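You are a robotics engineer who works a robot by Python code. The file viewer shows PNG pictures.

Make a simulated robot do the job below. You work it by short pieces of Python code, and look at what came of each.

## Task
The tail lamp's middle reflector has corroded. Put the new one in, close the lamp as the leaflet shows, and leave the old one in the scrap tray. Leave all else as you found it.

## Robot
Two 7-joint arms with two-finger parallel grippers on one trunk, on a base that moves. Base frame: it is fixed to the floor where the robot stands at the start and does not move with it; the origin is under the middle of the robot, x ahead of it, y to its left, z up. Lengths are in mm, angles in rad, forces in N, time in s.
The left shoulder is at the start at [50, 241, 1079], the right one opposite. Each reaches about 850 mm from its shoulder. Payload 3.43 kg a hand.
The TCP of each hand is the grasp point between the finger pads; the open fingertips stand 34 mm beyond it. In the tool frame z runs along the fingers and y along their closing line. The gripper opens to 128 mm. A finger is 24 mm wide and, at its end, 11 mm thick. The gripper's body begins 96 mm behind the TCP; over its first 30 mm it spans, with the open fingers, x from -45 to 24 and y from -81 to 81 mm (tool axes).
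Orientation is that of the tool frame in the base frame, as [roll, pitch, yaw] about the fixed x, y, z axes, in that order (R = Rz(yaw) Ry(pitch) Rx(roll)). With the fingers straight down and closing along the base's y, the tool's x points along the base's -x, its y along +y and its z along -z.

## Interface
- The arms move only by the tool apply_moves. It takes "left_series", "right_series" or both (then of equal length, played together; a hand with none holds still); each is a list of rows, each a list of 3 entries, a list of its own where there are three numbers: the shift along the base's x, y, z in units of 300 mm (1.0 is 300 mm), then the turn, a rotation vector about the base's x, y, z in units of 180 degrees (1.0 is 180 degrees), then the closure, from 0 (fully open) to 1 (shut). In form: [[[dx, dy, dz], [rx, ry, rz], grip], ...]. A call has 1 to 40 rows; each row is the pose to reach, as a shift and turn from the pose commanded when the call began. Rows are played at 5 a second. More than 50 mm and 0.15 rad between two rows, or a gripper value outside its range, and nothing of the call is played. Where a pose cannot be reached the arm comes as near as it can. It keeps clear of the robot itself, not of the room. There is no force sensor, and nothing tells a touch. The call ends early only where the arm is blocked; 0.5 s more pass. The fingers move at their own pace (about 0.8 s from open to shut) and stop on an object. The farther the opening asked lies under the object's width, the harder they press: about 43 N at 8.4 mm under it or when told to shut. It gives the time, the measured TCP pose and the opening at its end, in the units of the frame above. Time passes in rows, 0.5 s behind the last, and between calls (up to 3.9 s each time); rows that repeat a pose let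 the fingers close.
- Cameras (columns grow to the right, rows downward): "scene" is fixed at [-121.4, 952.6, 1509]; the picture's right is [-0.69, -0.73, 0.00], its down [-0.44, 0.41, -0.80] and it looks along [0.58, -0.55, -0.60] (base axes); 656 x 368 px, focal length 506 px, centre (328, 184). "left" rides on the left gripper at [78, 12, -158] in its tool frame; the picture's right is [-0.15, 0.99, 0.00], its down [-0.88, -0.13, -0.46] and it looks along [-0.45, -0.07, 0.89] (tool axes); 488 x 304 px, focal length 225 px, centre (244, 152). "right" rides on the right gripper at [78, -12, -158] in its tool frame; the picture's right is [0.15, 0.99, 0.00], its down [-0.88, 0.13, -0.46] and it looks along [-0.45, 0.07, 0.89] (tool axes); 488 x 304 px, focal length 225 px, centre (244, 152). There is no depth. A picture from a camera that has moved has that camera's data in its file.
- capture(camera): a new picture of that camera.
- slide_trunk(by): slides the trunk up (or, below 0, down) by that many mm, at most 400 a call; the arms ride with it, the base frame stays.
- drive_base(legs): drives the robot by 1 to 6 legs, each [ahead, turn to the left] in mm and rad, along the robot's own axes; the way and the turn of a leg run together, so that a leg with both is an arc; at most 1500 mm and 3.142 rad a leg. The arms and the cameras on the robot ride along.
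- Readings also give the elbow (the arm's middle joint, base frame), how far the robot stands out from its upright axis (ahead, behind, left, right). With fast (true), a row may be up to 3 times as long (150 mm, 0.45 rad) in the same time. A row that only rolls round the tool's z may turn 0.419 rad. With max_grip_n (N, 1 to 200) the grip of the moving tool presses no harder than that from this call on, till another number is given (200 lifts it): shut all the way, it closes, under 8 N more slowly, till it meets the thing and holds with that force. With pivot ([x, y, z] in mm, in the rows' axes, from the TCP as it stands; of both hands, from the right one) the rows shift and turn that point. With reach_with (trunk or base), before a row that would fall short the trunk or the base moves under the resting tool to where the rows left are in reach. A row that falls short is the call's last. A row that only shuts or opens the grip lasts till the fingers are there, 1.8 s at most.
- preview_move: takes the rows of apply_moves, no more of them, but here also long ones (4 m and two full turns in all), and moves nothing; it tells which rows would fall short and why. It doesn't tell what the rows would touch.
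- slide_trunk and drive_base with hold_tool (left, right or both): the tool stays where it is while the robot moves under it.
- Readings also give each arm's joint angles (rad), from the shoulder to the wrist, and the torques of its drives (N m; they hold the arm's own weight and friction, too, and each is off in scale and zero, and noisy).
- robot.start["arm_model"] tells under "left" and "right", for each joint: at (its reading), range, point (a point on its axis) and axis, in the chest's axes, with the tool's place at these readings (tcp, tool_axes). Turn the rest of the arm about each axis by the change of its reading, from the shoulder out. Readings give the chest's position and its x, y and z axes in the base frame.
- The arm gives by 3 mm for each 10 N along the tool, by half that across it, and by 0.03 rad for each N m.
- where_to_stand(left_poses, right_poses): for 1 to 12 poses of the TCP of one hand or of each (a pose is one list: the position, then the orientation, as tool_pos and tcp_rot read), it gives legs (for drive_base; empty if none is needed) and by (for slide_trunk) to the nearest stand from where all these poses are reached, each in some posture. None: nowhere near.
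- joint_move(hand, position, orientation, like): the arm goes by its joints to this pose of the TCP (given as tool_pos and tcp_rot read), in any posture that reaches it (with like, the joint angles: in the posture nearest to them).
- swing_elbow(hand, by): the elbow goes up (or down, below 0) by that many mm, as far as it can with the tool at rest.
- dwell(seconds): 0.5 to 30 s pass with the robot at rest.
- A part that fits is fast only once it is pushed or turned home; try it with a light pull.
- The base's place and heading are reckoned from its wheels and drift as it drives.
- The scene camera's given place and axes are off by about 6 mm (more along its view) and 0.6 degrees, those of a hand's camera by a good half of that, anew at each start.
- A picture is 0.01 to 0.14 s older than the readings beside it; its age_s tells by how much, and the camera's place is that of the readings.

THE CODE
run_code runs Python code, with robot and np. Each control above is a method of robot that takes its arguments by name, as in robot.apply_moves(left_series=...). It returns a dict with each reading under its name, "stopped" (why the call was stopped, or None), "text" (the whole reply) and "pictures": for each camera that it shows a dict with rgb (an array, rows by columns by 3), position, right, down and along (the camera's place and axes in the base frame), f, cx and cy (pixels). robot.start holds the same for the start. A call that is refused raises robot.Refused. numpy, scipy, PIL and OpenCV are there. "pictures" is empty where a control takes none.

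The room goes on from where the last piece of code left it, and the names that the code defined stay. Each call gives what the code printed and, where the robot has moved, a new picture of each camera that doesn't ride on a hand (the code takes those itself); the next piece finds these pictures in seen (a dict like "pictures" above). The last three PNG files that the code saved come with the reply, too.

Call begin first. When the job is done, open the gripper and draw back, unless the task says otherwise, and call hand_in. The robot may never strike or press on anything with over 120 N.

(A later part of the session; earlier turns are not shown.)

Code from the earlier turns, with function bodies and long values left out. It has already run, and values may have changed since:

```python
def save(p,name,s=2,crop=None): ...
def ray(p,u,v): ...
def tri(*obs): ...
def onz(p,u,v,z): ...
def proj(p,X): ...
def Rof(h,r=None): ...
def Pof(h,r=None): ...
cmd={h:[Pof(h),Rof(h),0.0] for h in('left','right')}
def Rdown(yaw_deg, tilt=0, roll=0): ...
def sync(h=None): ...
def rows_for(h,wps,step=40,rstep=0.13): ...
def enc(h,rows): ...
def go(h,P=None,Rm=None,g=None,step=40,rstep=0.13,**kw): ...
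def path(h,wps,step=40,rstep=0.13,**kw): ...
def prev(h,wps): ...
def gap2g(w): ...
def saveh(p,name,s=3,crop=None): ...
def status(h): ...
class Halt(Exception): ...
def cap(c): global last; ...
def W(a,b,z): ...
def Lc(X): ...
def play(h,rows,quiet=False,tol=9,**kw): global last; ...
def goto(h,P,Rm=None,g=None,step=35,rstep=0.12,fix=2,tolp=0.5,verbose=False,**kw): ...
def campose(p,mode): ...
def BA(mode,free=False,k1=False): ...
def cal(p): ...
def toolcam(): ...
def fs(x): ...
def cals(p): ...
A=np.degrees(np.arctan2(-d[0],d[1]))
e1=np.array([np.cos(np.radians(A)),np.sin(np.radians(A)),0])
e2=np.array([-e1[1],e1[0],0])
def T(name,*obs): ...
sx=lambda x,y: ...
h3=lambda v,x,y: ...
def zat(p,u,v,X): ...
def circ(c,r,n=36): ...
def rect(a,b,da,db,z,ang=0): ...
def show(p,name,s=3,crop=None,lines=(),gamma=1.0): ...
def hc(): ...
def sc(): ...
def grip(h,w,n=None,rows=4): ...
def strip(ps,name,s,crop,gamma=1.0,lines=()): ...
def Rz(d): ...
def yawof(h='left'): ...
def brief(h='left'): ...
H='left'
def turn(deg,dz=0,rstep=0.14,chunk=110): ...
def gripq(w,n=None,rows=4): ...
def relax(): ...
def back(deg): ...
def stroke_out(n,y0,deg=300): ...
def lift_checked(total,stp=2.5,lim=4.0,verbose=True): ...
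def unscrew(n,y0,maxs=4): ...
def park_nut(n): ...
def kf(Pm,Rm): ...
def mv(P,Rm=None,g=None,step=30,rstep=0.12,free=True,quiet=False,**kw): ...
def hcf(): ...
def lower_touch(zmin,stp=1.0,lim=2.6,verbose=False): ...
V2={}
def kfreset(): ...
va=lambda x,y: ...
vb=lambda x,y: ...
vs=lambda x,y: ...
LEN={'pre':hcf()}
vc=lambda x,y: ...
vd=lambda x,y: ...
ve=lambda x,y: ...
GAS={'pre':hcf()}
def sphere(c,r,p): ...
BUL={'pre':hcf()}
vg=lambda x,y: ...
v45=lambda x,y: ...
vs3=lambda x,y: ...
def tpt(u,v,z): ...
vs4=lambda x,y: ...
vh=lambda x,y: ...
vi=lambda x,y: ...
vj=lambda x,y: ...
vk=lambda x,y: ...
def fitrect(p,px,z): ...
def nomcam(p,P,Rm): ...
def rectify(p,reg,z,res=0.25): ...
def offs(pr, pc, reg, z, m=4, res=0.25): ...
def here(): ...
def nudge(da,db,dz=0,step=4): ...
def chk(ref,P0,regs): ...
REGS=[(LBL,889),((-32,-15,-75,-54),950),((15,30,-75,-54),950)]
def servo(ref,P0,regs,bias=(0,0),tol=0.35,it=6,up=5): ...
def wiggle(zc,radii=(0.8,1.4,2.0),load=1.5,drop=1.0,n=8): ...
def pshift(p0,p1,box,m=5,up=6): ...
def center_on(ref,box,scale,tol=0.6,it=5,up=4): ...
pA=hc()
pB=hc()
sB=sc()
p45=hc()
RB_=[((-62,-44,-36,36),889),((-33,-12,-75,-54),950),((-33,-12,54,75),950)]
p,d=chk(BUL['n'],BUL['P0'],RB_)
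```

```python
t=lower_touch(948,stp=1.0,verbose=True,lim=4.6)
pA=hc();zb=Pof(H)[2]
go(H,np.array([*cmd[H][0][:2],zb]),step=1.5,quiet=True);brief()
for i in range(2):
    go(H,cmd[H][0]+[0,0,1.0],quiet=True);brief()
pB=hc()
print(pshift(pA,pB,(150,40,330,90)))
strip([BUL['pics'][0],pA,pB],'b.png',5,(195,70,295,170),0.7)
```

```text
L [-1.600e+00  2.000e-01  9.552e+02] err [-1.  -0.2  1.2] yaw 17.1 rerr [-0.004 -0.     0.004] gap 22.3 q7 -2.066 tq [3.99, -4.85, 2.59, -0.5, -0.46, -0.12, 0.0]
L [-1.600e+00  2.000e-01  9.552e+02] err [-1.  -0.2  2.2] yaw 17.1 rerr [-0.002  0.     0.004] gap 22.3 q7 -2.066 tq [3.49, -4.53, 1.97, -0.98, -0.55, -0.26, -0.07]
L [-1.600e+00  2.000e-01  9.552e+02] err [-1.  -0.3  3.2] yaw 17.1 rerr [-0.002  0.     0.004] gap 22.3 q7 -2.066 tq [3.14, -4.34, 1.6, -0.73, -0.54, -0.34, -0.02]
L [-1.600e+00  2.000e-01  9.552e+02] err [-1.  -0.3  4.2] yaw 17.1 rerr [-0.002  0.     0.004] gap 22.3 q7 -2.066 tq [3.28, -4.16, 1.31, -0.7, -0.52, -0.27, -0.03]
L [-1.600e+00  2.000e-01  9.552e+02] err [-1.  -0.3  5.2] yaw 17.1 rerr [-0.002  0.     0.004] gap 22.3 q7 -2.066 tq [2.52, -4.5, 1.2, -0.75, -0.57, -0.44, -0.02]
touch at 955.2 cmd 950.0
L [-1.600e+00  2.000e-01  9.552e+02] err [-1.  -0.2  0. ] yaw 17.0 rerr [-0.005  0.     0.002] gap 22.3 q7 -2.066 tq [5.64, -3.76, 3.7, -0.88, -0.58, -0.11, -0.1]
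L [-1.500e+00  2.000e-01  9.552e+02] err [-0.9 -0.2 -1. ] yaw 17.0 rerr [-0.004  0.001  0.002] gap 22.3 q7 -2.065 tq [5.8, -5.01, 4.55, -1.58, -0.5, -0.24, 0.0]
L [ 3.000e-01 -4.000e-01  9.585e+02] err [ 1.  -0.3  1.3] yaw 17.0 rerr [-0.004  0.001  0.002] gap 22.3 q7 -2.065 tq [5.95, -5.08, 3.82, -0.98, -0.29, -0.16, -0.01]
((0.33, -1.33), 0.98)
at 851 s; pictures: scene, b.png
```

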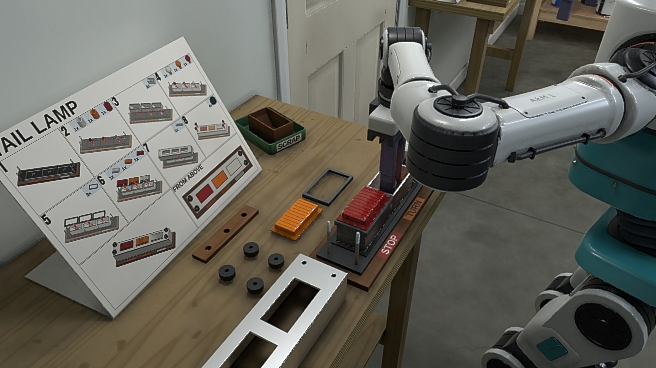

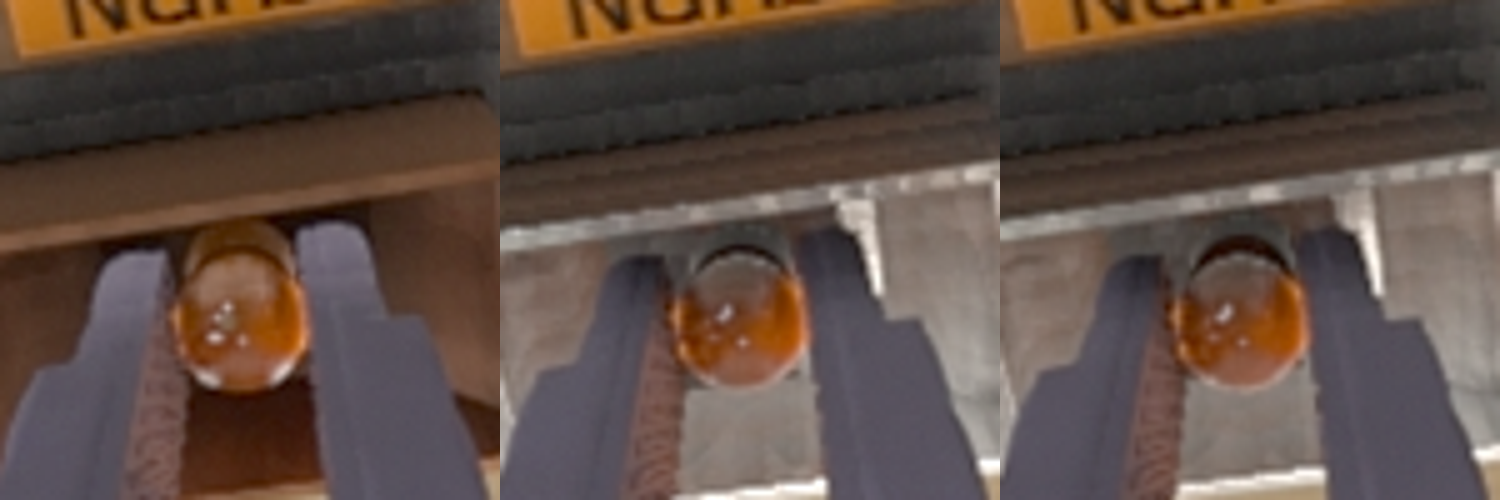

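```python
go(H,np.array([*cmd[H][0][:2],954.5]),step=1.0,quiet=True);brief()
go(H,np.array([*cmd[H][0][:2],950.0]),step=1.0,quiet=True);brief()
pA=hc();last=robot.dwell(seconds=0.5)
go(H,np.array([*cmd[H][0][:2],954.0]),step=1.0,quiet=True);brief();pB=hc()
go(H,np.array([*cmd[H][0][:2],955.3]),step=1.0,quiet=True);brief();pC=hc()
print(pshift(pA,pB,(150,40,330,90)),pshift(pB,pC,(150,40,330,90)),pshift(BUL['pics'][0],pC,(150,40,330,90)))
go(H,np.array([*cmd[H][0][:2],951.5]),step=1.0,quiet=True);brief()
go(H,np.array([*cmd[H][0][:2],953.8]),step=1.0,quiet=True);brief()
gripq(35,None,5);pD=hc()
print(pshift(BUL['pre'],pD,(150,40,330,90)),pshift(BUL['pre'],pD,(232,122,254,146)))
strip([BUL['pre'],pD],'b.png',6,(195,70,295,170),0.7)
```

```text
L [ 0.000e+00 -9.000e-01  9.564e+02] err [ 0.9 -0.8  1.9] yaw 17.0 rerr [-0.003 -0.001  0.002] gap 22.3 q7 -2.063 tq [4.86, -3.78, 3.02, -0.14, -0.12, -0.15, 0.0]
L [-3.000e-01 -0.000e+00  9.539e+02] err [ 0.3 -0.1  3.9] yaw 17.1 rerr [-0.002 -0.005  0.003] gap 22.3 q7 -2.066 tq [2.54, -3.64, 1.55, -0.31, -0.14, -0.03, -0.01]
L [-6.000e-01 -3.000e-01  9.542e+02] err [ 0.1 -0.4  0.2] yaw 16.9 rerr [-0.004 -0.002  0.001] gap 22.3 q7 -2.065 tq [4.68, -4.56, 2.89, -0.86, -0.08, -0.06, 0.0]
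L [-6.000e-01 -4.000e-01  9.542e+02] err [ 0.1 -0.5 -1.1] yaw 16.9 rerr [-0.004 -0.     0.001] gap 22.3 q7 -2.063 tq [5.25, -3.38, 3.49, 0.34, 0.02, 0.05, 0.03]
((0.33, 0.33), 0.99) ((0.17, 0.17), 1.0) ((0.5, 0.17), 0.99)
L [-7.000e-01 -1.000e-01  9.542e+02] err [ 0.  -0.3  2.7] yaw 17.0 rerr [-0.006 -0.005  0.002] gap 22.3 q7 -2.072 tq [3.04, -3.31, 1.13, -1.13, -0.52, 0.61, -0.12]
L [-5.000e-01 -3.000e-01  9.542e+02] err [ 0.2 -0.4  0.4] yaw 16.9 rerr [-0.002 -0.002  0.001] gap 22.3 q7 -2.068 tq [4.19, -3.95, 2.54, -0.9, -0.46, -0.05, -0.03]
((-0.33, 0.0), 0.99) ((-1.17, 0.83), 0.52)
at 859 s; pictures: scene, b.png
```

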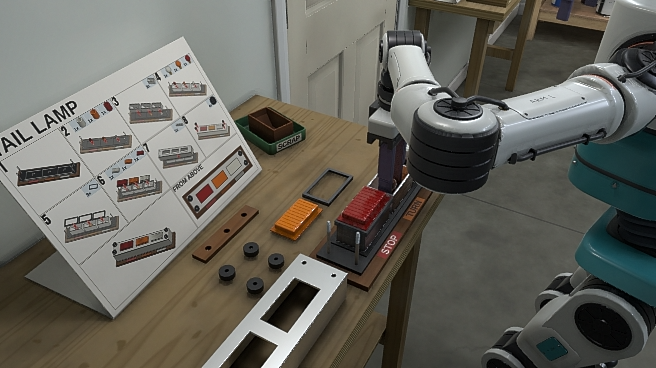

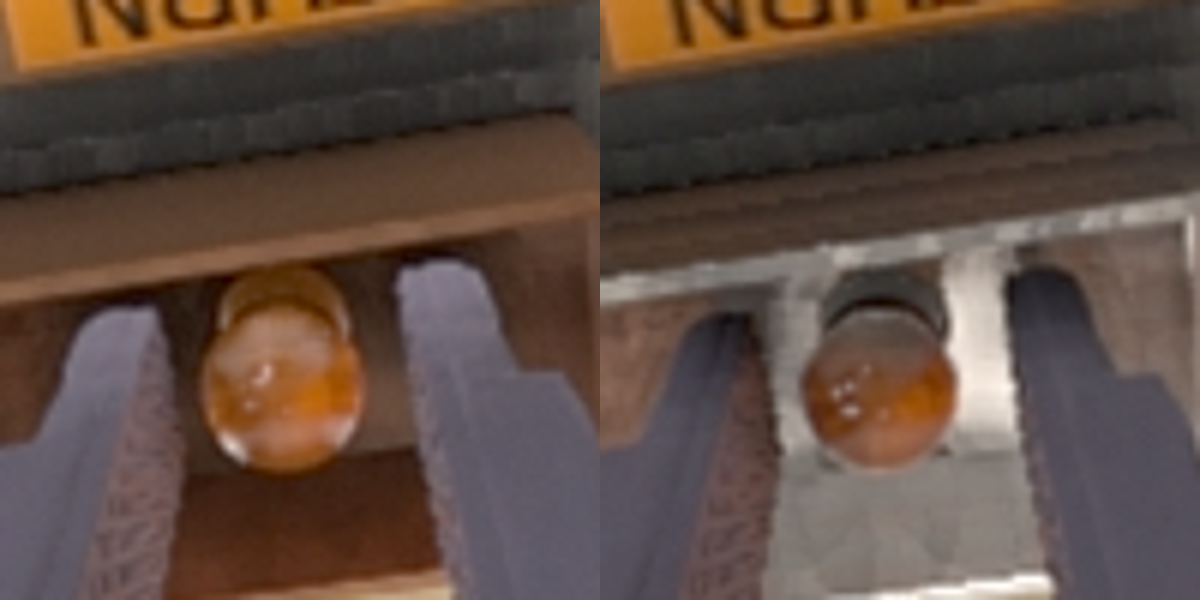

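```python
nudge(0,-0.4,0.6)
gripq(0,20,7);brief();p0_=cap(H);z0=cmd[H][0][2]
def tq(n=4):
    global last
    t=[]
    for i in range(n):
        last=robot.dwell(seconds=0.5);t.append(last[H+'_joint torques'])
    return np.mean(t,0).round(2)
print(tq())
for i in range(9):
    go(H,cmd[H][0]+[0,0,0.5],quiet=True)
    sh=pshift(p0_,cap(H),(150,40,330,90))[0]
    print(round(cmd[H][0][2]-z0,1),Pof(H)[2],sh,tq(3))
```

```text
L [-7.000e-01 -9.000e-01  9.549e+02] err [ 0.1 -0.6  0.5] yaw 16.9 rerr [-0.002 -0.002  0.001] gap 35.2 q7 -2.065 tq [5.39, -4.28, 3.57, -0.09, 0.07, 0.02, -0.06]
L [-8.000e-01 -7.000e-01  9.551e+02] err [-0.  -0.5  0.7] yaw 16.9 rerr [-0.002 -0.002  0.001] gap 22.3 q7 -2.065 tq [5.09, -4.21, 3.16, -0.17, 0.05, -0.02, -0.02]
[ 5.16 -4.25  3.18 -0.19  0.03 -0.05 -0.03]
0.5 955.1 (0.0, 0.0) [ 5.08 -4.14  3.24 -0.21  0.01 -0.07 -0.02]
1.0 955.1 (0.0, 0.0) [ 5.89 -4.15  3.81 -0.26 -0.04  0.02 -0.05]
1.5 955.1 (0.0, 0.0) [ 6.8  -5.23  5.07 -0.56 -0.16 -0.47 -0.03]
2.0 958.0 (0.83, -1.0) [ 5.06 -3.55  3.2  -0.16 -0.04 -0.05 -0.  ]
2.5 956.9 (0.5, -1.0) [ 5.18 -4.27  3.17 -0.27 -0.01 -0.05 -0.04]
3.0 959.1 (0.67, -1.17) [ 4.98 -4.13  3.18 -0.19  0.02 -0.03 -0.05]
3.5 958.3 (1.17, -0.5) [ 5.13 -4.24  3.27 -0.02  0.16 -0.07 -0.04]
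4.0 958.3 (1.17, -0.33) [ 5.17 -4.24  3.38 -0.06  0.15 -0.09 -0.04]
4.5 959.6 (1.33, -0.67) [ 5.14 -3.88  3.23 -0.    0.08 -0.2  -0.04]
at 881 s; pictures: scene
```

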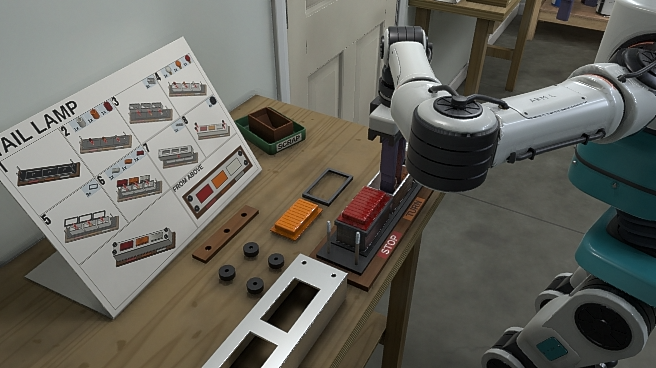

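```python
go(H,np.array([*cmd[H][0][:2],z0]),step=1.0,quiet=True);brief()
go(H,np.array([*cmd[H][0][:2],950.2]),step=1.0,quiet=True);brief()
last=robot.dwell(seconds=0.5);brief()
go(H,np.array([*cmd[H][0][:2],z0-0.4]),step=1.0,quiet=True);brief()
gripq(30,None,4);gripq(0,20,6);brief();p1_=cap(H);print(pshift(p0_,p1_,(150,40,330,90)),tq(2))
for i in range(3):
    go(H,cmd[H][0]+[0,0,0.5],quiet=True);t=tq(1)
    print(Pof(H)[2],pshift(p1_,cap(H),(150,40,330,90))[0],t)
    if t[2]>3.75: break
go(H,np.array([*cmd[H][0][:2],z0-2.5]),step=1.5,quiet=True);brief()
go(H,np.array([*cmd[H][0][:2],z0-0.6]),step=1.5,quiet=True);brief()
gripq(36,None,5);pD=hc()
mv(cmd[H][0]+[0,0,36],None,None,step=5);pE=hcf()
mv(W(40,0,1030),Rdown(A+45),None)
s_=sc();strip([V2['s2'],s_],'c.png',12,(365,155,420,210),0.6)
strip([BUL['pre'],pD],'b.png',6,(195,70,295,170),0.7)
```

```text
L [-7.000e-01 -6.000e-01  9.559e+02] err [-0.  -0.4  1.5] yaw 16.8 rerr [-0.003  0.001 -0.001] gap 22.3 q7 -2.065 tq [4.82, -3.69, 3.4, 0.09, -0.13, -0.17, -0.08]
L [-1.500e+00 -9.000e-01  9.549e+02] err [-0.6 -0.9  4.7] yaw 16.9 rerr [-0.002 -0.002  0.   ] gap 22.3 q7 -2.068 tq [3.37, -4.53, 1.78, -0.69, -0.48, -0.34, -0.01]
L [-1.500e+00 -9.000e-01  9.549e+02] err [-0.6 -0.9  4.7] yaw 16.9 rerr [-0.002 -0.002  0.   ] gap 22.3 q7 -2.068 tq [3.48, -3.88, 1.81, -0.7, -0.46, -0.38, -0.05]
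L [ -1.6  -1.  955. ] err [-0.7 -1.   1. ] yaw 16.9 rerr [-0.002 -0.002  0.   ] gap 22.3 q7 -2.065 tq [4.76, -5.08, 2.7, -0.58, 0.01, -0.07, -0.05]
L [ 1.000e+00 -2.000e-01  9.538e+02] err [ 1.5  0.5 -0.2] yaw 16.9 rerr [-0.     0.005  0.001] gap 21.9 q7 -2.065 tq [5.09, -4.7, 3.2, -0.01, -0.06, 0.03, -0.04]
((-0.5, -0.83), 0.99) [ 5.16 -4.42  3.3  -0.17 -0.05 -0.01 -0.02]
953.7 (0.0, 0.0) [ 5.32 -4.11  3.22 -0.42 -0.08  0.   -0.05]
953.8 (0.0, 0.0) [ 6.23 -4.95  4.49 -0.56 -0.13  0.09 -0.02]
L [ 4.000e-01 -7.000e-01  9.537e+02] err [ 1.1 -0.1  1.8] yaw 16.9 rerr [0.003 0.001 0.001] gap 21.9 q7 -2.063 tq [4.07, -4.64, 2.67, 0.65, 0.3, 0.0, -0.02]
L [ 5.000e-01 -7.000e-01  9.537e+02] err [ 1.2 -0.1 -0.1] yaw 16.9 rerr [0.001 0.003 0.   ] gap 21.9 q7 -2.063 tq [4.18, -4.71, 2.71, -0.19, 0.04, -0.16, -0.08]
L [ -2.2  -1.  989.5] err [-1.3 -1.2 -0.3] yaw 16.9 rerr [0.003 0.003 0.   ] gap 36.1 q7 -2.063 tq [5.17, -5.52, 3.06, -0.89, 0.03, -0.01, -0.04]
L [ 3.97e+01 -4.00e-01  1.03e+03] err [-0.2 -0.4  0. ] yaw 61.8 rerr [ 0.002  0.001 -0.001] gap 36.1 q7 -1.365 tq [6.13, -5.48, 3.49, -0.9, 0.05, -0.03, -0.09]
at 899 s; pictures: scene, c.png, b.png
```

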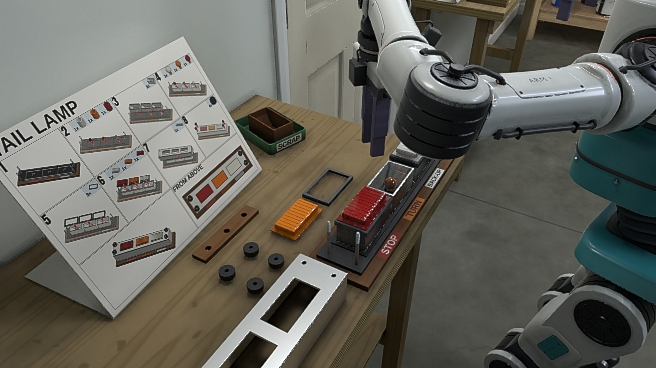

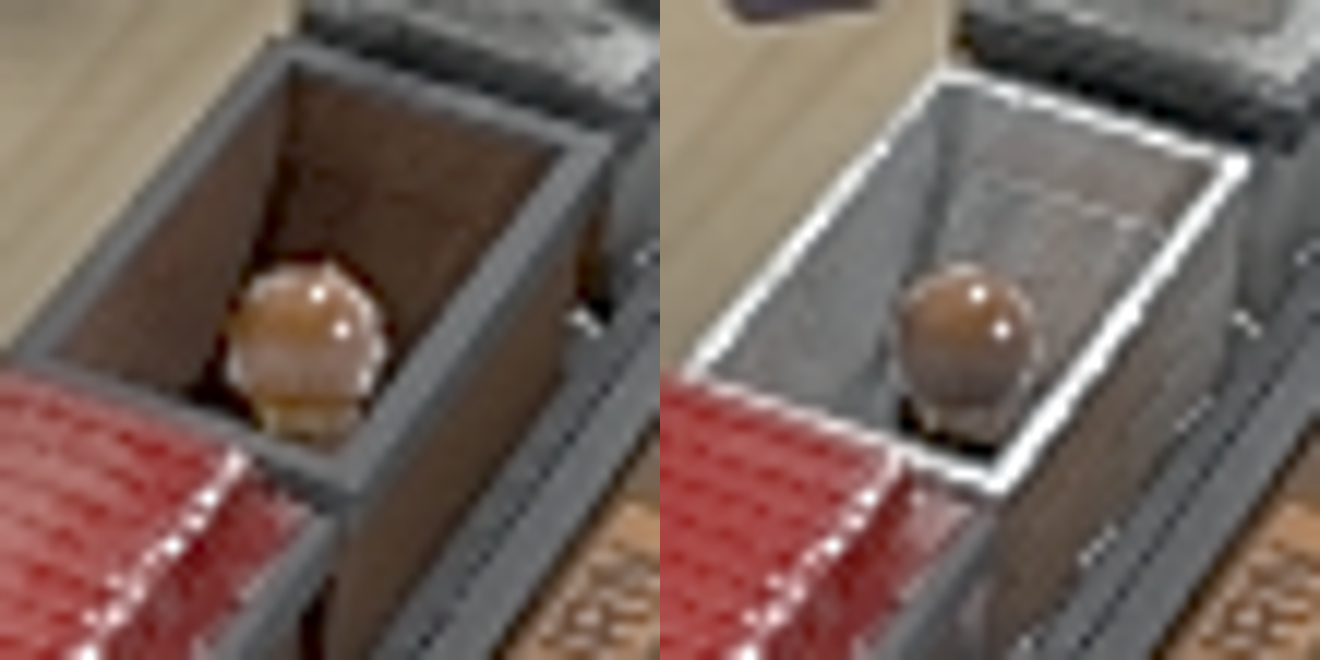

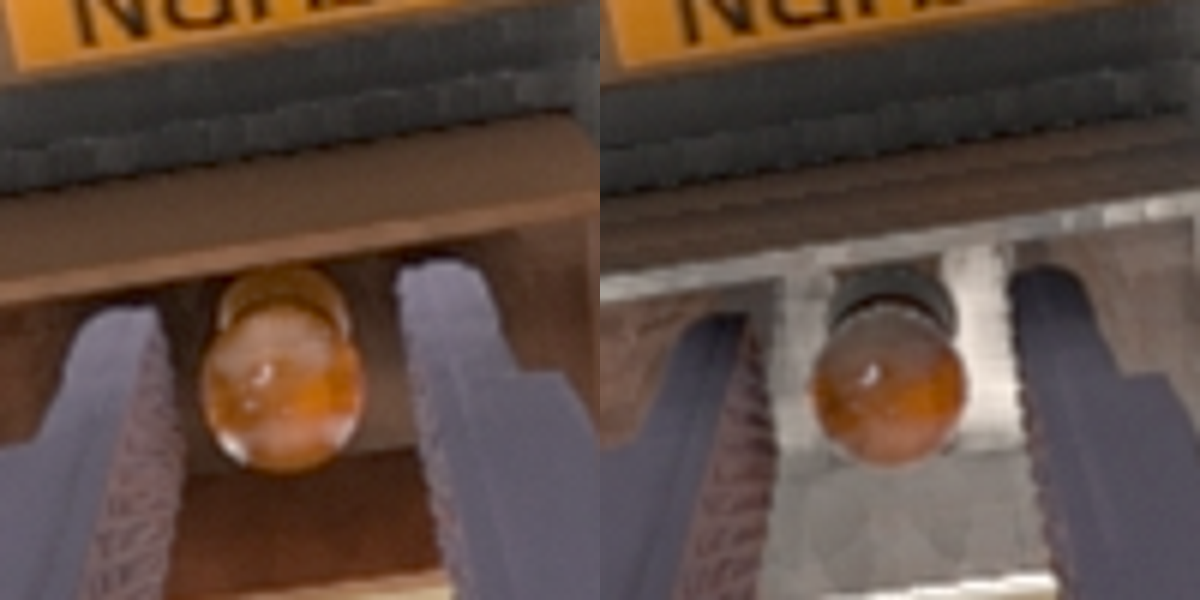

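```python
gripq(76,40,4)
mv(GAS['Pt']+[0,0,100],GAS['Rt'],None)
mv(GAS['Pt']+[0,0,25],GAS['Rt'],None,step=12)
p=hcf();g=Lc(GAS['Pt']);show(p,'a.png',4,(170,30,320,200),[rect(g[0],g[1],59.5,101.5,887.5)])
```

```text
L [ 124.7   11.3 1016.1] err [ 0.3 -0.8  0.9] yaw 106.9 rerr [0.001 0.003 0.001] gap 76.1 q7 -0.792 tq [7.65, -4.45, 3.75, -0.48, -0.04, -0.05, -0.05]
L [123.3  12.5 940.1] err [-1.4  0.  -0.1] yaw 106.8 rerr [ 0.002  0.003 -0.001] gap 76.1 q7 -0.785 tq [8.03, -2.04, 3.7, -0.2, -0.08, -0.06, 0.02]
at 904 s; pictures: scene, a.png
```

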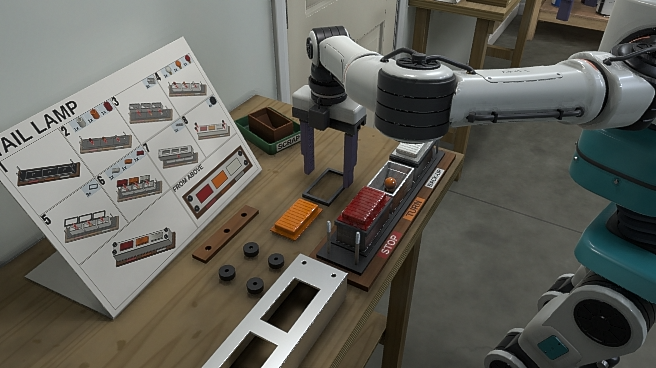

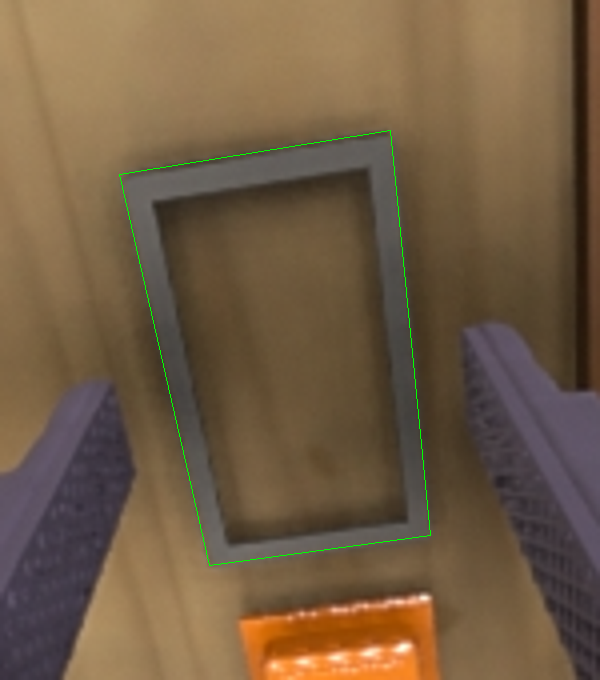

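```python
mv(GAS['Pt']+[0,0,0.3],GAS['Rt'],None,step=5)
p=center_on(GAS['open_t'],(205,62,272,100),0.85,tol=0.6)
gripq(0,12,7);brief();pA=hc()
mv(cmd[H][0]+[0,0,15],None,None,step=4);pB=hc()
print(pshift(GAS['held_t'],pB,(200,66,275,90)),pshift(GAS['held_t'],pB,(218,168,280,186)))
strip([GAS['pics'][0],GAS['held_t'],pB],'b.png',4.2,(185,50,305,200),0.7)
```

```text
L [125.   11.5 915.4] err [ 0.5 -0.5 -0.1] yaw 106.8 rerr [ 0.002  0.003 -0.001] gap 76.1 q7 -0.784 tq [7.66, -2.53, 3.59, -0.44, 0.0, -0.09, -0.01]
px -0.67 -0.83 0.99
px 1.0 -0.67 0.99
px 0.83 1.33 0.99
px -0.83 -0.83 0.99
px -1.33 1.33 0.99
L [124.8  12.7 914.9] err [-0.8  0.4 -0.6] yaw 106.8 rerr [ 0.002  0.005 -0.001] gap 59.7 q7 -0.787 tq [8.24, -1.93, 3.66, -0.42, 0.0, -0.07, -0.06]
L [126.2  11.1 929.4] err [ 1.  -0.7 -1.1] yaw 106.8 rerr [ 0.002  0.005 -0.001] gap 59.7 q7 -0.787 tq [8.33, -2.13, 3.83, -0.47, 0.04, 0.05, -0.04]
((-0.17, -0.83), 0.91) ((-2.17, -5.0), 0.31)
at 917 s; pictures: scene, b.png
```

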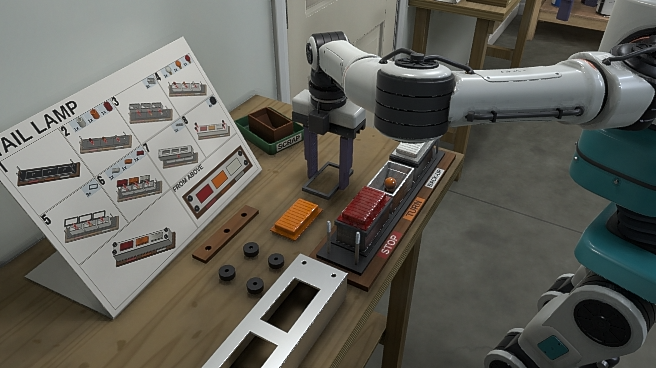

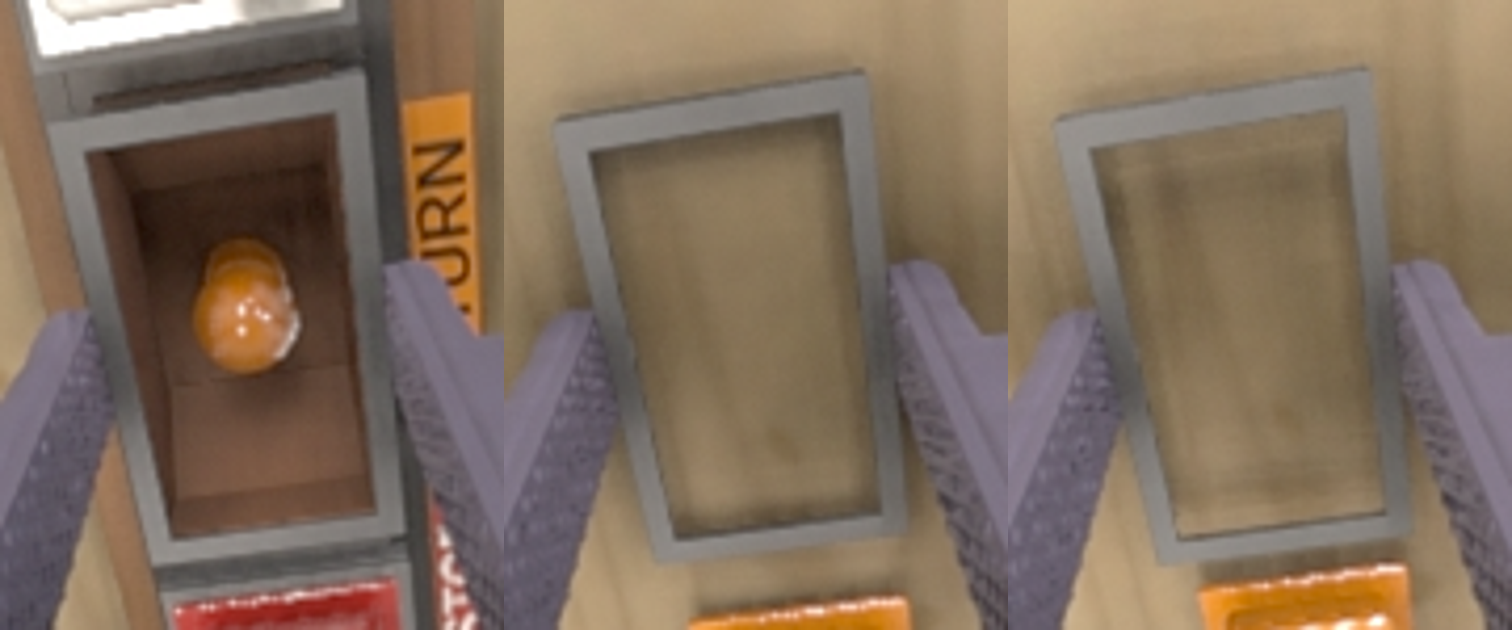

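```python
mv(np.array([*cmd[H][0][:2],1020]),None,None,step=15)
mv(GAS['P0']+[0,0,45],GAS['R0'],None,step=20)
mv(GAS['P0']+[0,0,20],GAS['R0'],None,step=5)
mv(GAS['P0']+[0,0,10],GAS['R0'],None,step=3)
GAS['n']=nomcam(GAS['pics'][0],GAS['P0'],GAS['R0'])
p,d=chk(GAS['n'],GAS['P0'],REGS)
strip([GAS['pics'][12],p],'b.png',5,(185,45,305,200),0.7)
```

```text
L [ 126.7   11.2 1021.4] err [ 1.2 -0.4  1.4] yaw 106.8 rerr [ 0.001  0.004 -0.001] gap 59.7 q7 -0.799 tq [7.35, -5.35, 3.94, -1.29, 0.13, -0.05, -0.08]
L [-1.0000e+00 -6.0000e-01  1.0216e+03] err [-0.5 -0.8  1.1] yaw 106.8 rerr [ 0.004  0.004 -0.002] gap 59.7 q7 -0.494 tq [5.53, -4.84, 3.31, -1.2, 0.13, 0.0, -0.12]
L [ -1.1   2.  994.6] err [-1.3  1.6 -0.9] yaw 106.9 rerr [-0.005 -0.005  0.   ] gap 59.7 q7 -0.501 tq [5.25, -3.29, 3.22, -0.27, -0.03, -0.08, -0.01]
L [1.000e-01 6.000e-01 9.858e+02] err [0.3 0.6 0.3] yaw 106.9 rerr [-0.005 -0.005  0.   ] gap 59.7 q7 -0.503 tq [4.72, -4.06, 3.21, -0.43, -0.05, -0.1, -0.08]
needed move [([-1.35, -0.5], 0.98), ([-1.1, -1.25], 0.99), ([-0.85, -1.25], 1.0)]
at 923 s; pictures: scene, b.png
```

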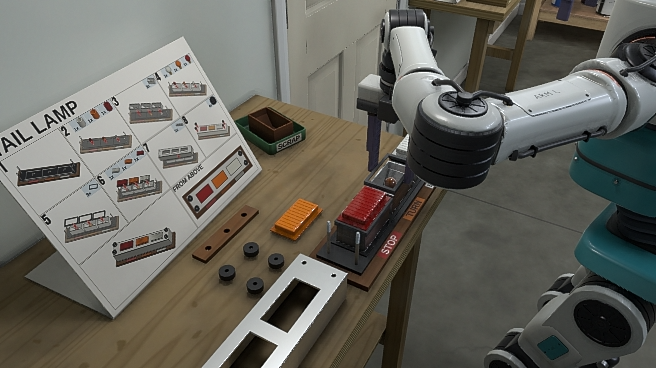

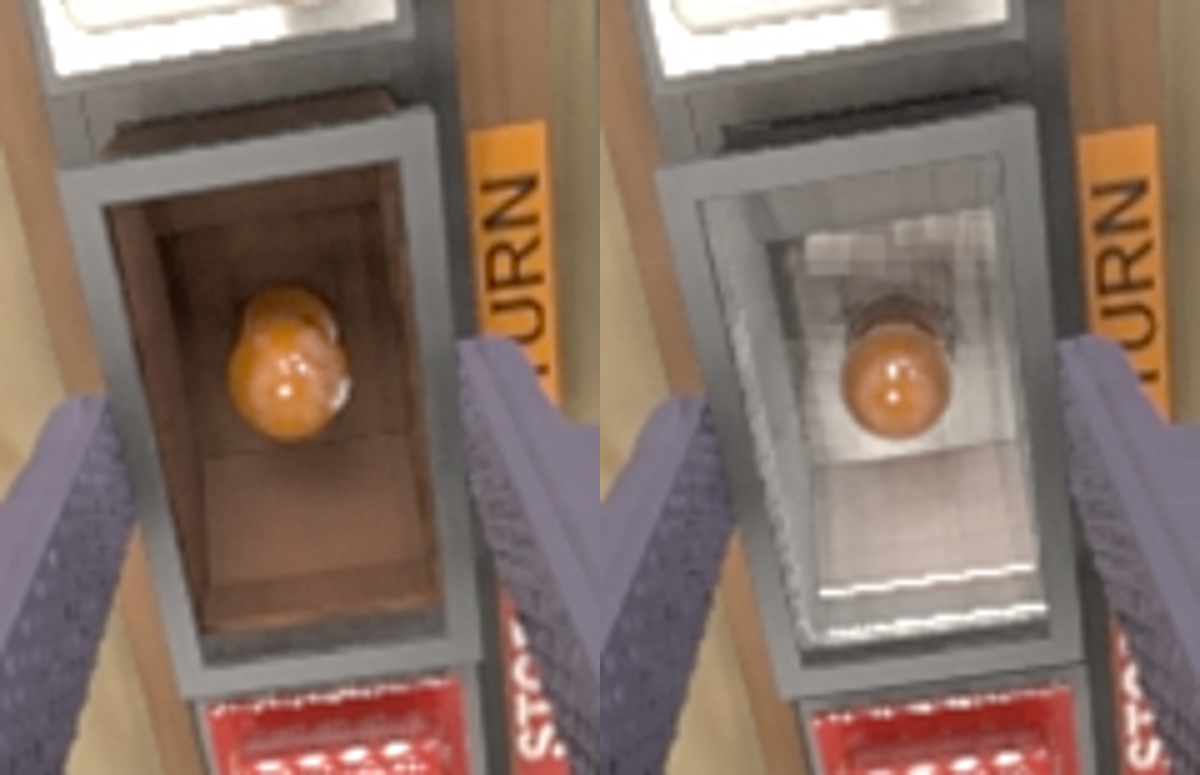

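```python
def servo(ref,P0,regs,bias=(0,0),tol=0.5,it=6,up=4,gain=0.6):
    for i in range(it):
        p,d=chk(ref,P0,regs);d=d+np.array(bias)
        if np.abs(d).max()<tol: return p,True
        base=cmd[H][0]+gain*(d[0]*e1+d[1]*e2)
        path(H,[(base+[0,0,up],None,None,2.5),(base+[0,0,up],None,None),(base,None,None,1.4),(base,None,None)],quiet=True)
    return p,False
nudge(-0.7,-0.5,-2)
p,ok=servo(GAS['n'],GAS['P0'],REGS,bias=(0,0.3))
t=lower_touch(973,stp=1.0,verbose=True,lim=2.2)
p,d=chk(GAS['n'],GAS['P0'],REGS)
strip([GAS['pics'][0],p],'b.png',5,(185,45,305,200),0.7)
```

```text
L [ 2.000e-01 -1.400e+00  9.843e+02] err [ 1.4 -0.7  0.7] yaw 106.9 rerr [ 0.    -0.004  0.001] gap 59.7 q7 -0.496 tq [4.86, -4.36, 3.12, -0.13, -0.02, -0.05, 0.0]
needed move [([-0.65, 0.5], 0.99), ([-0.65, 0.0], 0.99), ([-0.65, 0.0], 1.0)]
needed move [([-0.25, -0.3], 0.99), ([0.0, -1.05], 1.0), ([0.0, -0.8], 0.99)]
L [-5.000e-01  1.000e-01  9.833e+02] err [0.7 0.4 0.7] yaw 106.7 rerr [-0.002 -0.003 -0.003] gap 59.7 q7 -0.499 tq [4.87, -3.85, 3.09, -0.36, -0.01, -0.14, -0.04]
L [-1.900e+00 -1.000e-01  9.819e+02] err [-0.6 -0.2  0.3] yaw 106.7 rerr [-0.002 -0.003 -0.003] gap 59.7 q7 -0.501 tq [5.24, -3.19, 3.06, -0.33, -0.01, -0.03, -0.06]
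L [-1.800e+00 -1.000e-01  9.817e+02] err [-0.5 -0.2  1.1] yaw 106.9 rerr [ 0.001 -0.003  0.001] gap 59.7 q7 -0.499 tq [4.02, -4.3, 2.69, -0.37, -0.03, -0.09, -0.01]
L [-1.900e+00 -2.000e-01  9.816e+02] err [-0.5 -0.3  2. ] yaw 106.9 rerr [ 0.003 -0.003  0.001] gap 59.7 q7 -0.497 tq [4.66, -4.14, 2.93, -0.29, 0.15, -0.03, -0.05]
L [-1.700e+00  9.000e-01  9.802e+02] err [-0.7  0.8  1.6] yaw 106.9 rerr [ 0.008 -0.008  0.   ] gap 59.7 q7 -0.49 tq [3.1, -3.27, 1.72, 0.28, 0.39, -0.38, -0.01]
L [-1.800e+00  9.000e-01  9.802e+02] err [-0.8  0.8  2.6] yaw 106.9 rerr [ 0.008 -0.008  0.   ] gap 59.7 q7 -0.489 tq [3.28, -3.31, 1.62, 0.31, 0.39, -0.34, 0.02]
touch at 980.2 cmd 977.6
needed move [([0.25, -1.8], 0.98), ([0.75, -1.8], 0.99), ([0.0, -1.8], 1.0)]
at 928 s; pictures: scene, b.png
```

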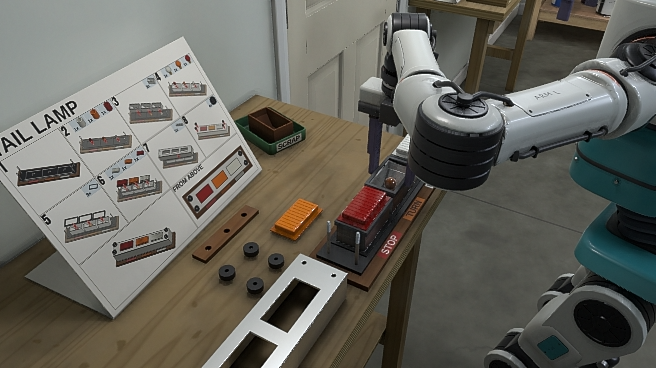

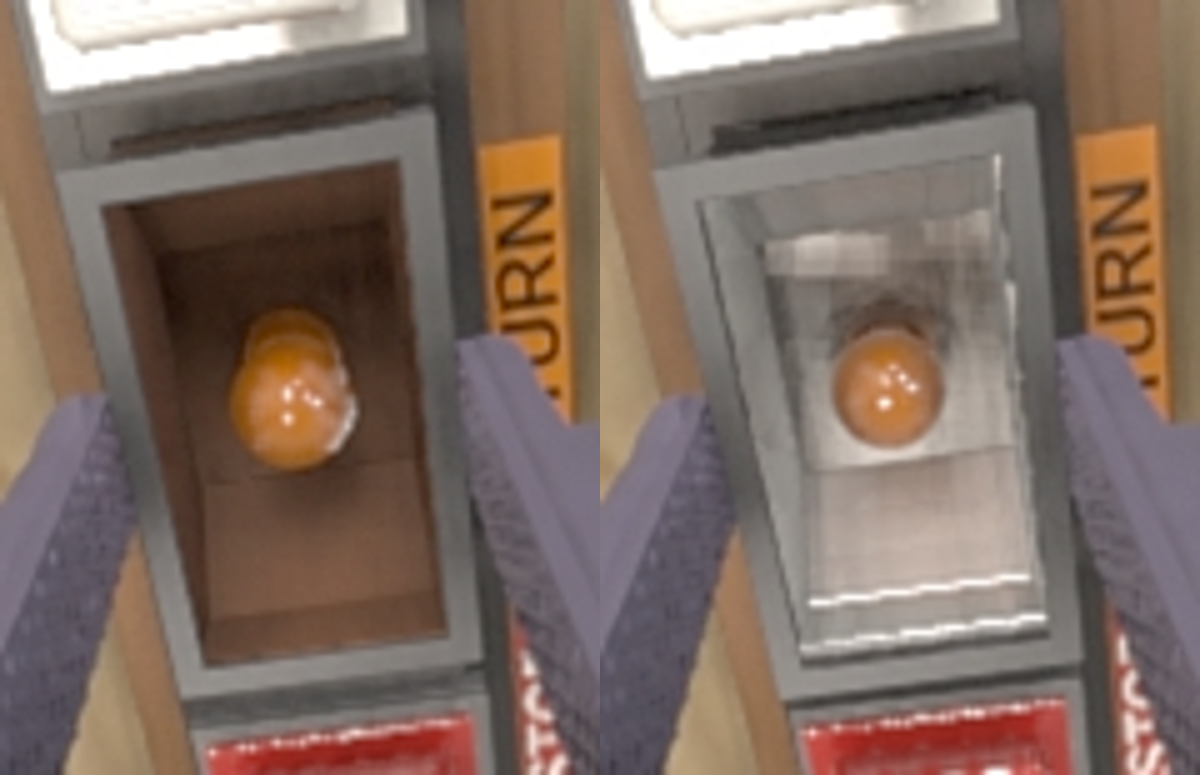

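```python
def search(zc,load=1.3,r=0.9,yaw=0.6,dropz=None):
    base=cmd[H][0].copy();base[2]=zc-load;R0_=cmd[H][1].copy()
    seq=[(0,0,0),(0,0,-r),(0,r,0),(0,0,r),(0,-r,0),(yaw,0,0),(-yaw,0,0),(0,0,0)]
    for yw,da,db in seq:
        path(H,[(base+da*e1+db*e2,Rz(yw)@R0_,None)]*2,quiet=True);brief()
    return base
nudge(0.3,-0.5,2.2)
search(981,1.2)
t=lower_touch(973,stp=1.0,verbose=True,lim=2.2)
p,d=chk(GAS['n'],GAS['P0'],REGS)
strip([GAS['pics'][0],p],'b.png',5,(185,45,305,200),0.7)
```

```text
L [-1.10e+00  4.00e-01  9.81e+02] err [-0.4  0.9  1.2] yaw 106.9 rerr [ 0.007 -0.007  0.   ] gap 59.7 q7 -0.487 tq [3.76, -4.69, 2.09, -0.24, 0.44, -0.33, -0.12]
L [-1.10e+00  4.00e-01  9.81e+02] err [-0.4  0.9  1.2] yaw 106.9 rerr [ 0.007 -0.007  0.   ] gap 59.7 q7 -0.487 tq [3.95, -4.12, 2.41, 0.12, 0.41, -0.37, -0.07]
L [-6.00e-01 -7.00e-01  9.81e+02] err [0.1 0.9 1.2] yaw 107.0 rerr [ 0.006 -0.003  0.002] gap 59.7 q7 -0.483 tq [4.17, -4.95, 2.64, 0.01, 0.58, -0.52, 0.0]
L [ 1.000e-01 -3.000e-01  9.807e+02] err [0.1 0.3 0.9] yaw 106.9 rerr [0.003 0.    0.   ] gap 59.7 q7 -0.489 tq [4.44, -4.45, 2.58, -0.57, -0.14, -0.4, 0.04]
L [-2.000e-01 -1.000e-01  9.807e+02] err [ 0.8 -0.2  0.9] yaw 106.9 rerr [ 0.003 -0.003  0.   ] gap 59.7 q7 -0.49 tq [4.05, -3.18, 2.31, -0.66, -0.02, 0.01, -0.07]
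L [-3.000e-01 -0.000e+00  9.808e+02] err [1.3 1.  1. ] yaw 106.9 rerr [ 0.002 -0.001  0.   ] gap 59.7 q7 -0.49 tq [4.44, -3.72, 2.87, -0.16, 0.03, -0.07, 0.05]
L [-4.000e-01 -1.000e-01  9.806e+02] err [0.5 0.6 0.8] yaw 107.2 rerr [ 0.006 -0.002 -0.004] gap 59.7 q7 -0.48 tq [4.37, -3.43, 2.58, -0.2, 0.16, -0.12, 0.05]
L [ 4.000e-01 -1.800e+00  9.805e+02] err [ 1.7 -0.8  0.7] yaw 106.4 rerr [0.004 0.001 0.003] gap 59.7 q7 -0.501 tq [3.7, -3.44, 2.36, -0.05, 0.05, -0.17, -0.01]
L [-1.000e-01 -2.000e+00  9.804e+02] err [ 1.3 -1.1  0.6] yaw 106.9 rerr [ 0.005 -0.001  0.   ] gap 59.7 q7 -0.489 tq [4.42, -2.79, 2.85, -0.38, -0.06, -0.11, -0.06]
L [-2.000e-01 -2.100e+00  9.803e+02] err [ 1.2 -1.2  1.5] yaw 106.9 rerr [ 0.007 -0.004  0.   ] gap 59.7 q7 -0.487 tq [3.76, -3.95, 2.2, -0.16, -0.04, -0.16, 0.04]
L [-8.000e-01  2.000e-01  9.786e+02] err [-0.   0.8  0.8] yaw 106.9 rerr [ 0.003 -0.001  0.   ] gap 59.7 q7 -0.49 tq [4.7, -5.33, 3.38, -0.11, -0.04, -0.01, 0.02]
L [-5.00e-01 -1.50e+00  9.77e+02] err [ 0.8 -0.7  0.2] yaw 106.9 rerr [ 0.005 -0.001  0.   ] gap 59.7 q7 -0.49 tq [4.75, -4.86, 2.95, -0.55, -0.05, -0.09, 0.0]
L [-1.000e+00 -8.000e-01  9.769e+02] err [ 0.1 -0.2  1.1] yaw 106.9 rerr [ 0.005 -0.001  0.   ] gap 59.7 q7 -0.49 tq [4.97, -4.44, 3.04, -0.16, -0.07, -0.1, -0.01]
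L [-1.50e+00  1.00e-01  9.75e+02] err [-0.7  0.5  0.2] yaw 106.9 rerr [ 0.005 -0.001  0.   ] gap 59.7 q7 -0.492 tq [5.01, -4.19, 2.93, 0.07, -0.08, 0.03, 0.0]
L [-1.60e+00  2.00e-01  9.75e+02] err [-0.8  0.5  1.2] yaw 106.9 rerr [ 0.005 -0.001  0.   ] gap 59.7 q7 -0.492 tq [4.1, -5.11, 2.69, -0.62, 0.02, -0.15, -0.07]
L [-1.400e+00 -3.000e-01  9.749e+02] err [-0.4  0.1  1.9] yaw 106.8 rerr [ 0.005  0.001 -0.001] gap 59.7 q7 -0.494 tq [4.11, -4.75, 2.57, -0.32, -0.06, -0.29, 0.09]
no touch, z 974.9
needed move [([1.2, -0.3], 0.98), ([0.7, -0.3], 1.0), ([0.45, -0.3], 1.0)]
at 935 s; pictures: scene, b.png
```

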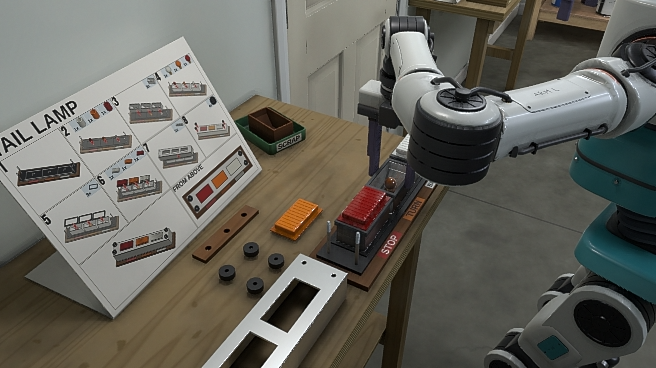

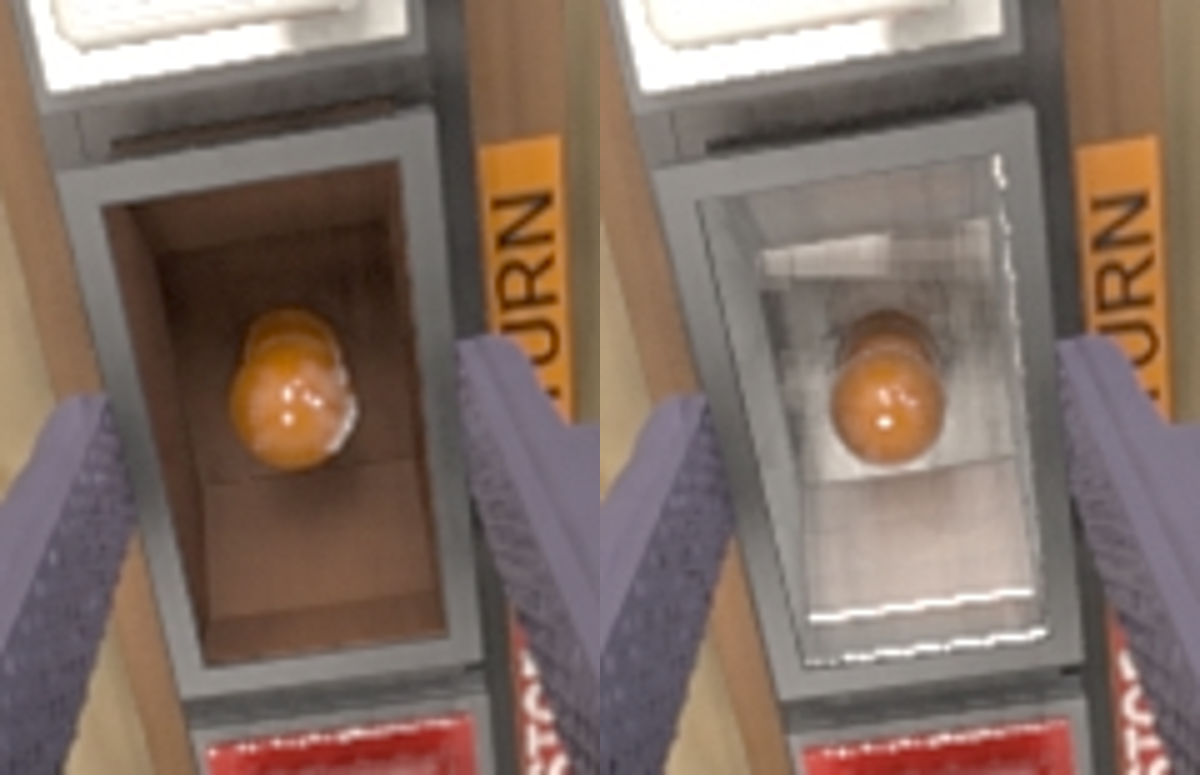

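```python
nudge(0.3,0,1.5)
gripq(76,None,6);pA=hc()
mv(cmd[H][0]+[0,0,50],None,None,step=8)
gripq(58,40,3)
mv(LEN['Pt']+[0,0,102],LEN['Rt'],None)
mv(LEN['Pt']+[0,0,28],LEN['Rt'],None,step=12)
s_=sc()
strip([GAS['pre'],pA],'b.png',5,(185,45,305,200),0.7)
strip([V2['s2'],s_],'c.png',11,(360,150,425,215),0.6)
p=hcf();g=Lc(LEN['Pt']);show(p,'a.png',4,(170,30,320,200),[rect(g[0],g[1],53,95,886.5),rect(g[0],g[1],42,84,898)])
```

```text
L [ -1.3  -1.2 974.9] err [-0.4 -0.8  0.4] yaw 106.9 rerr [0.003 0.002 0.   ] gap 59.7 q7 -0.494 tq [4.92, -4.44, 2.9, -0.54, -0.27, -0.06, -0.11]
L [-9.0000e-01 -6.0000e-01  1.0252e+03] err [-0.2 -0.1  0.7] yaw 106.9 rerr [ 0.002 -0.001  0.   ] gap 75.3 q7 -0.496 tq [4.77, -5.91, 3.16, -1.18, 0.01, -0.06, -0.09]
L [ 125.6  129.5 1023.7] err [ 1.  -0.2 -0.7] yaw 106.8 rerr [-0.001  0.004 -0.003] gap 57.5 q7 -1.108 tq [6.18, -6.26, 3.76, -0.12, -0.06, -0.11, 0.04]
L [127.1 130.9 949.3] err [ 2.1  1.6 -1.1] yaw 106.8 rerr [ 0.     0.004 -0.003] gap 57.5 q7 -1.11 tq [6.72, -3.23, 3.82, -0.11, -0.01, -0.03, -0.06]
at 944 s; pictures: scene, b.png, c.png, a.png
```

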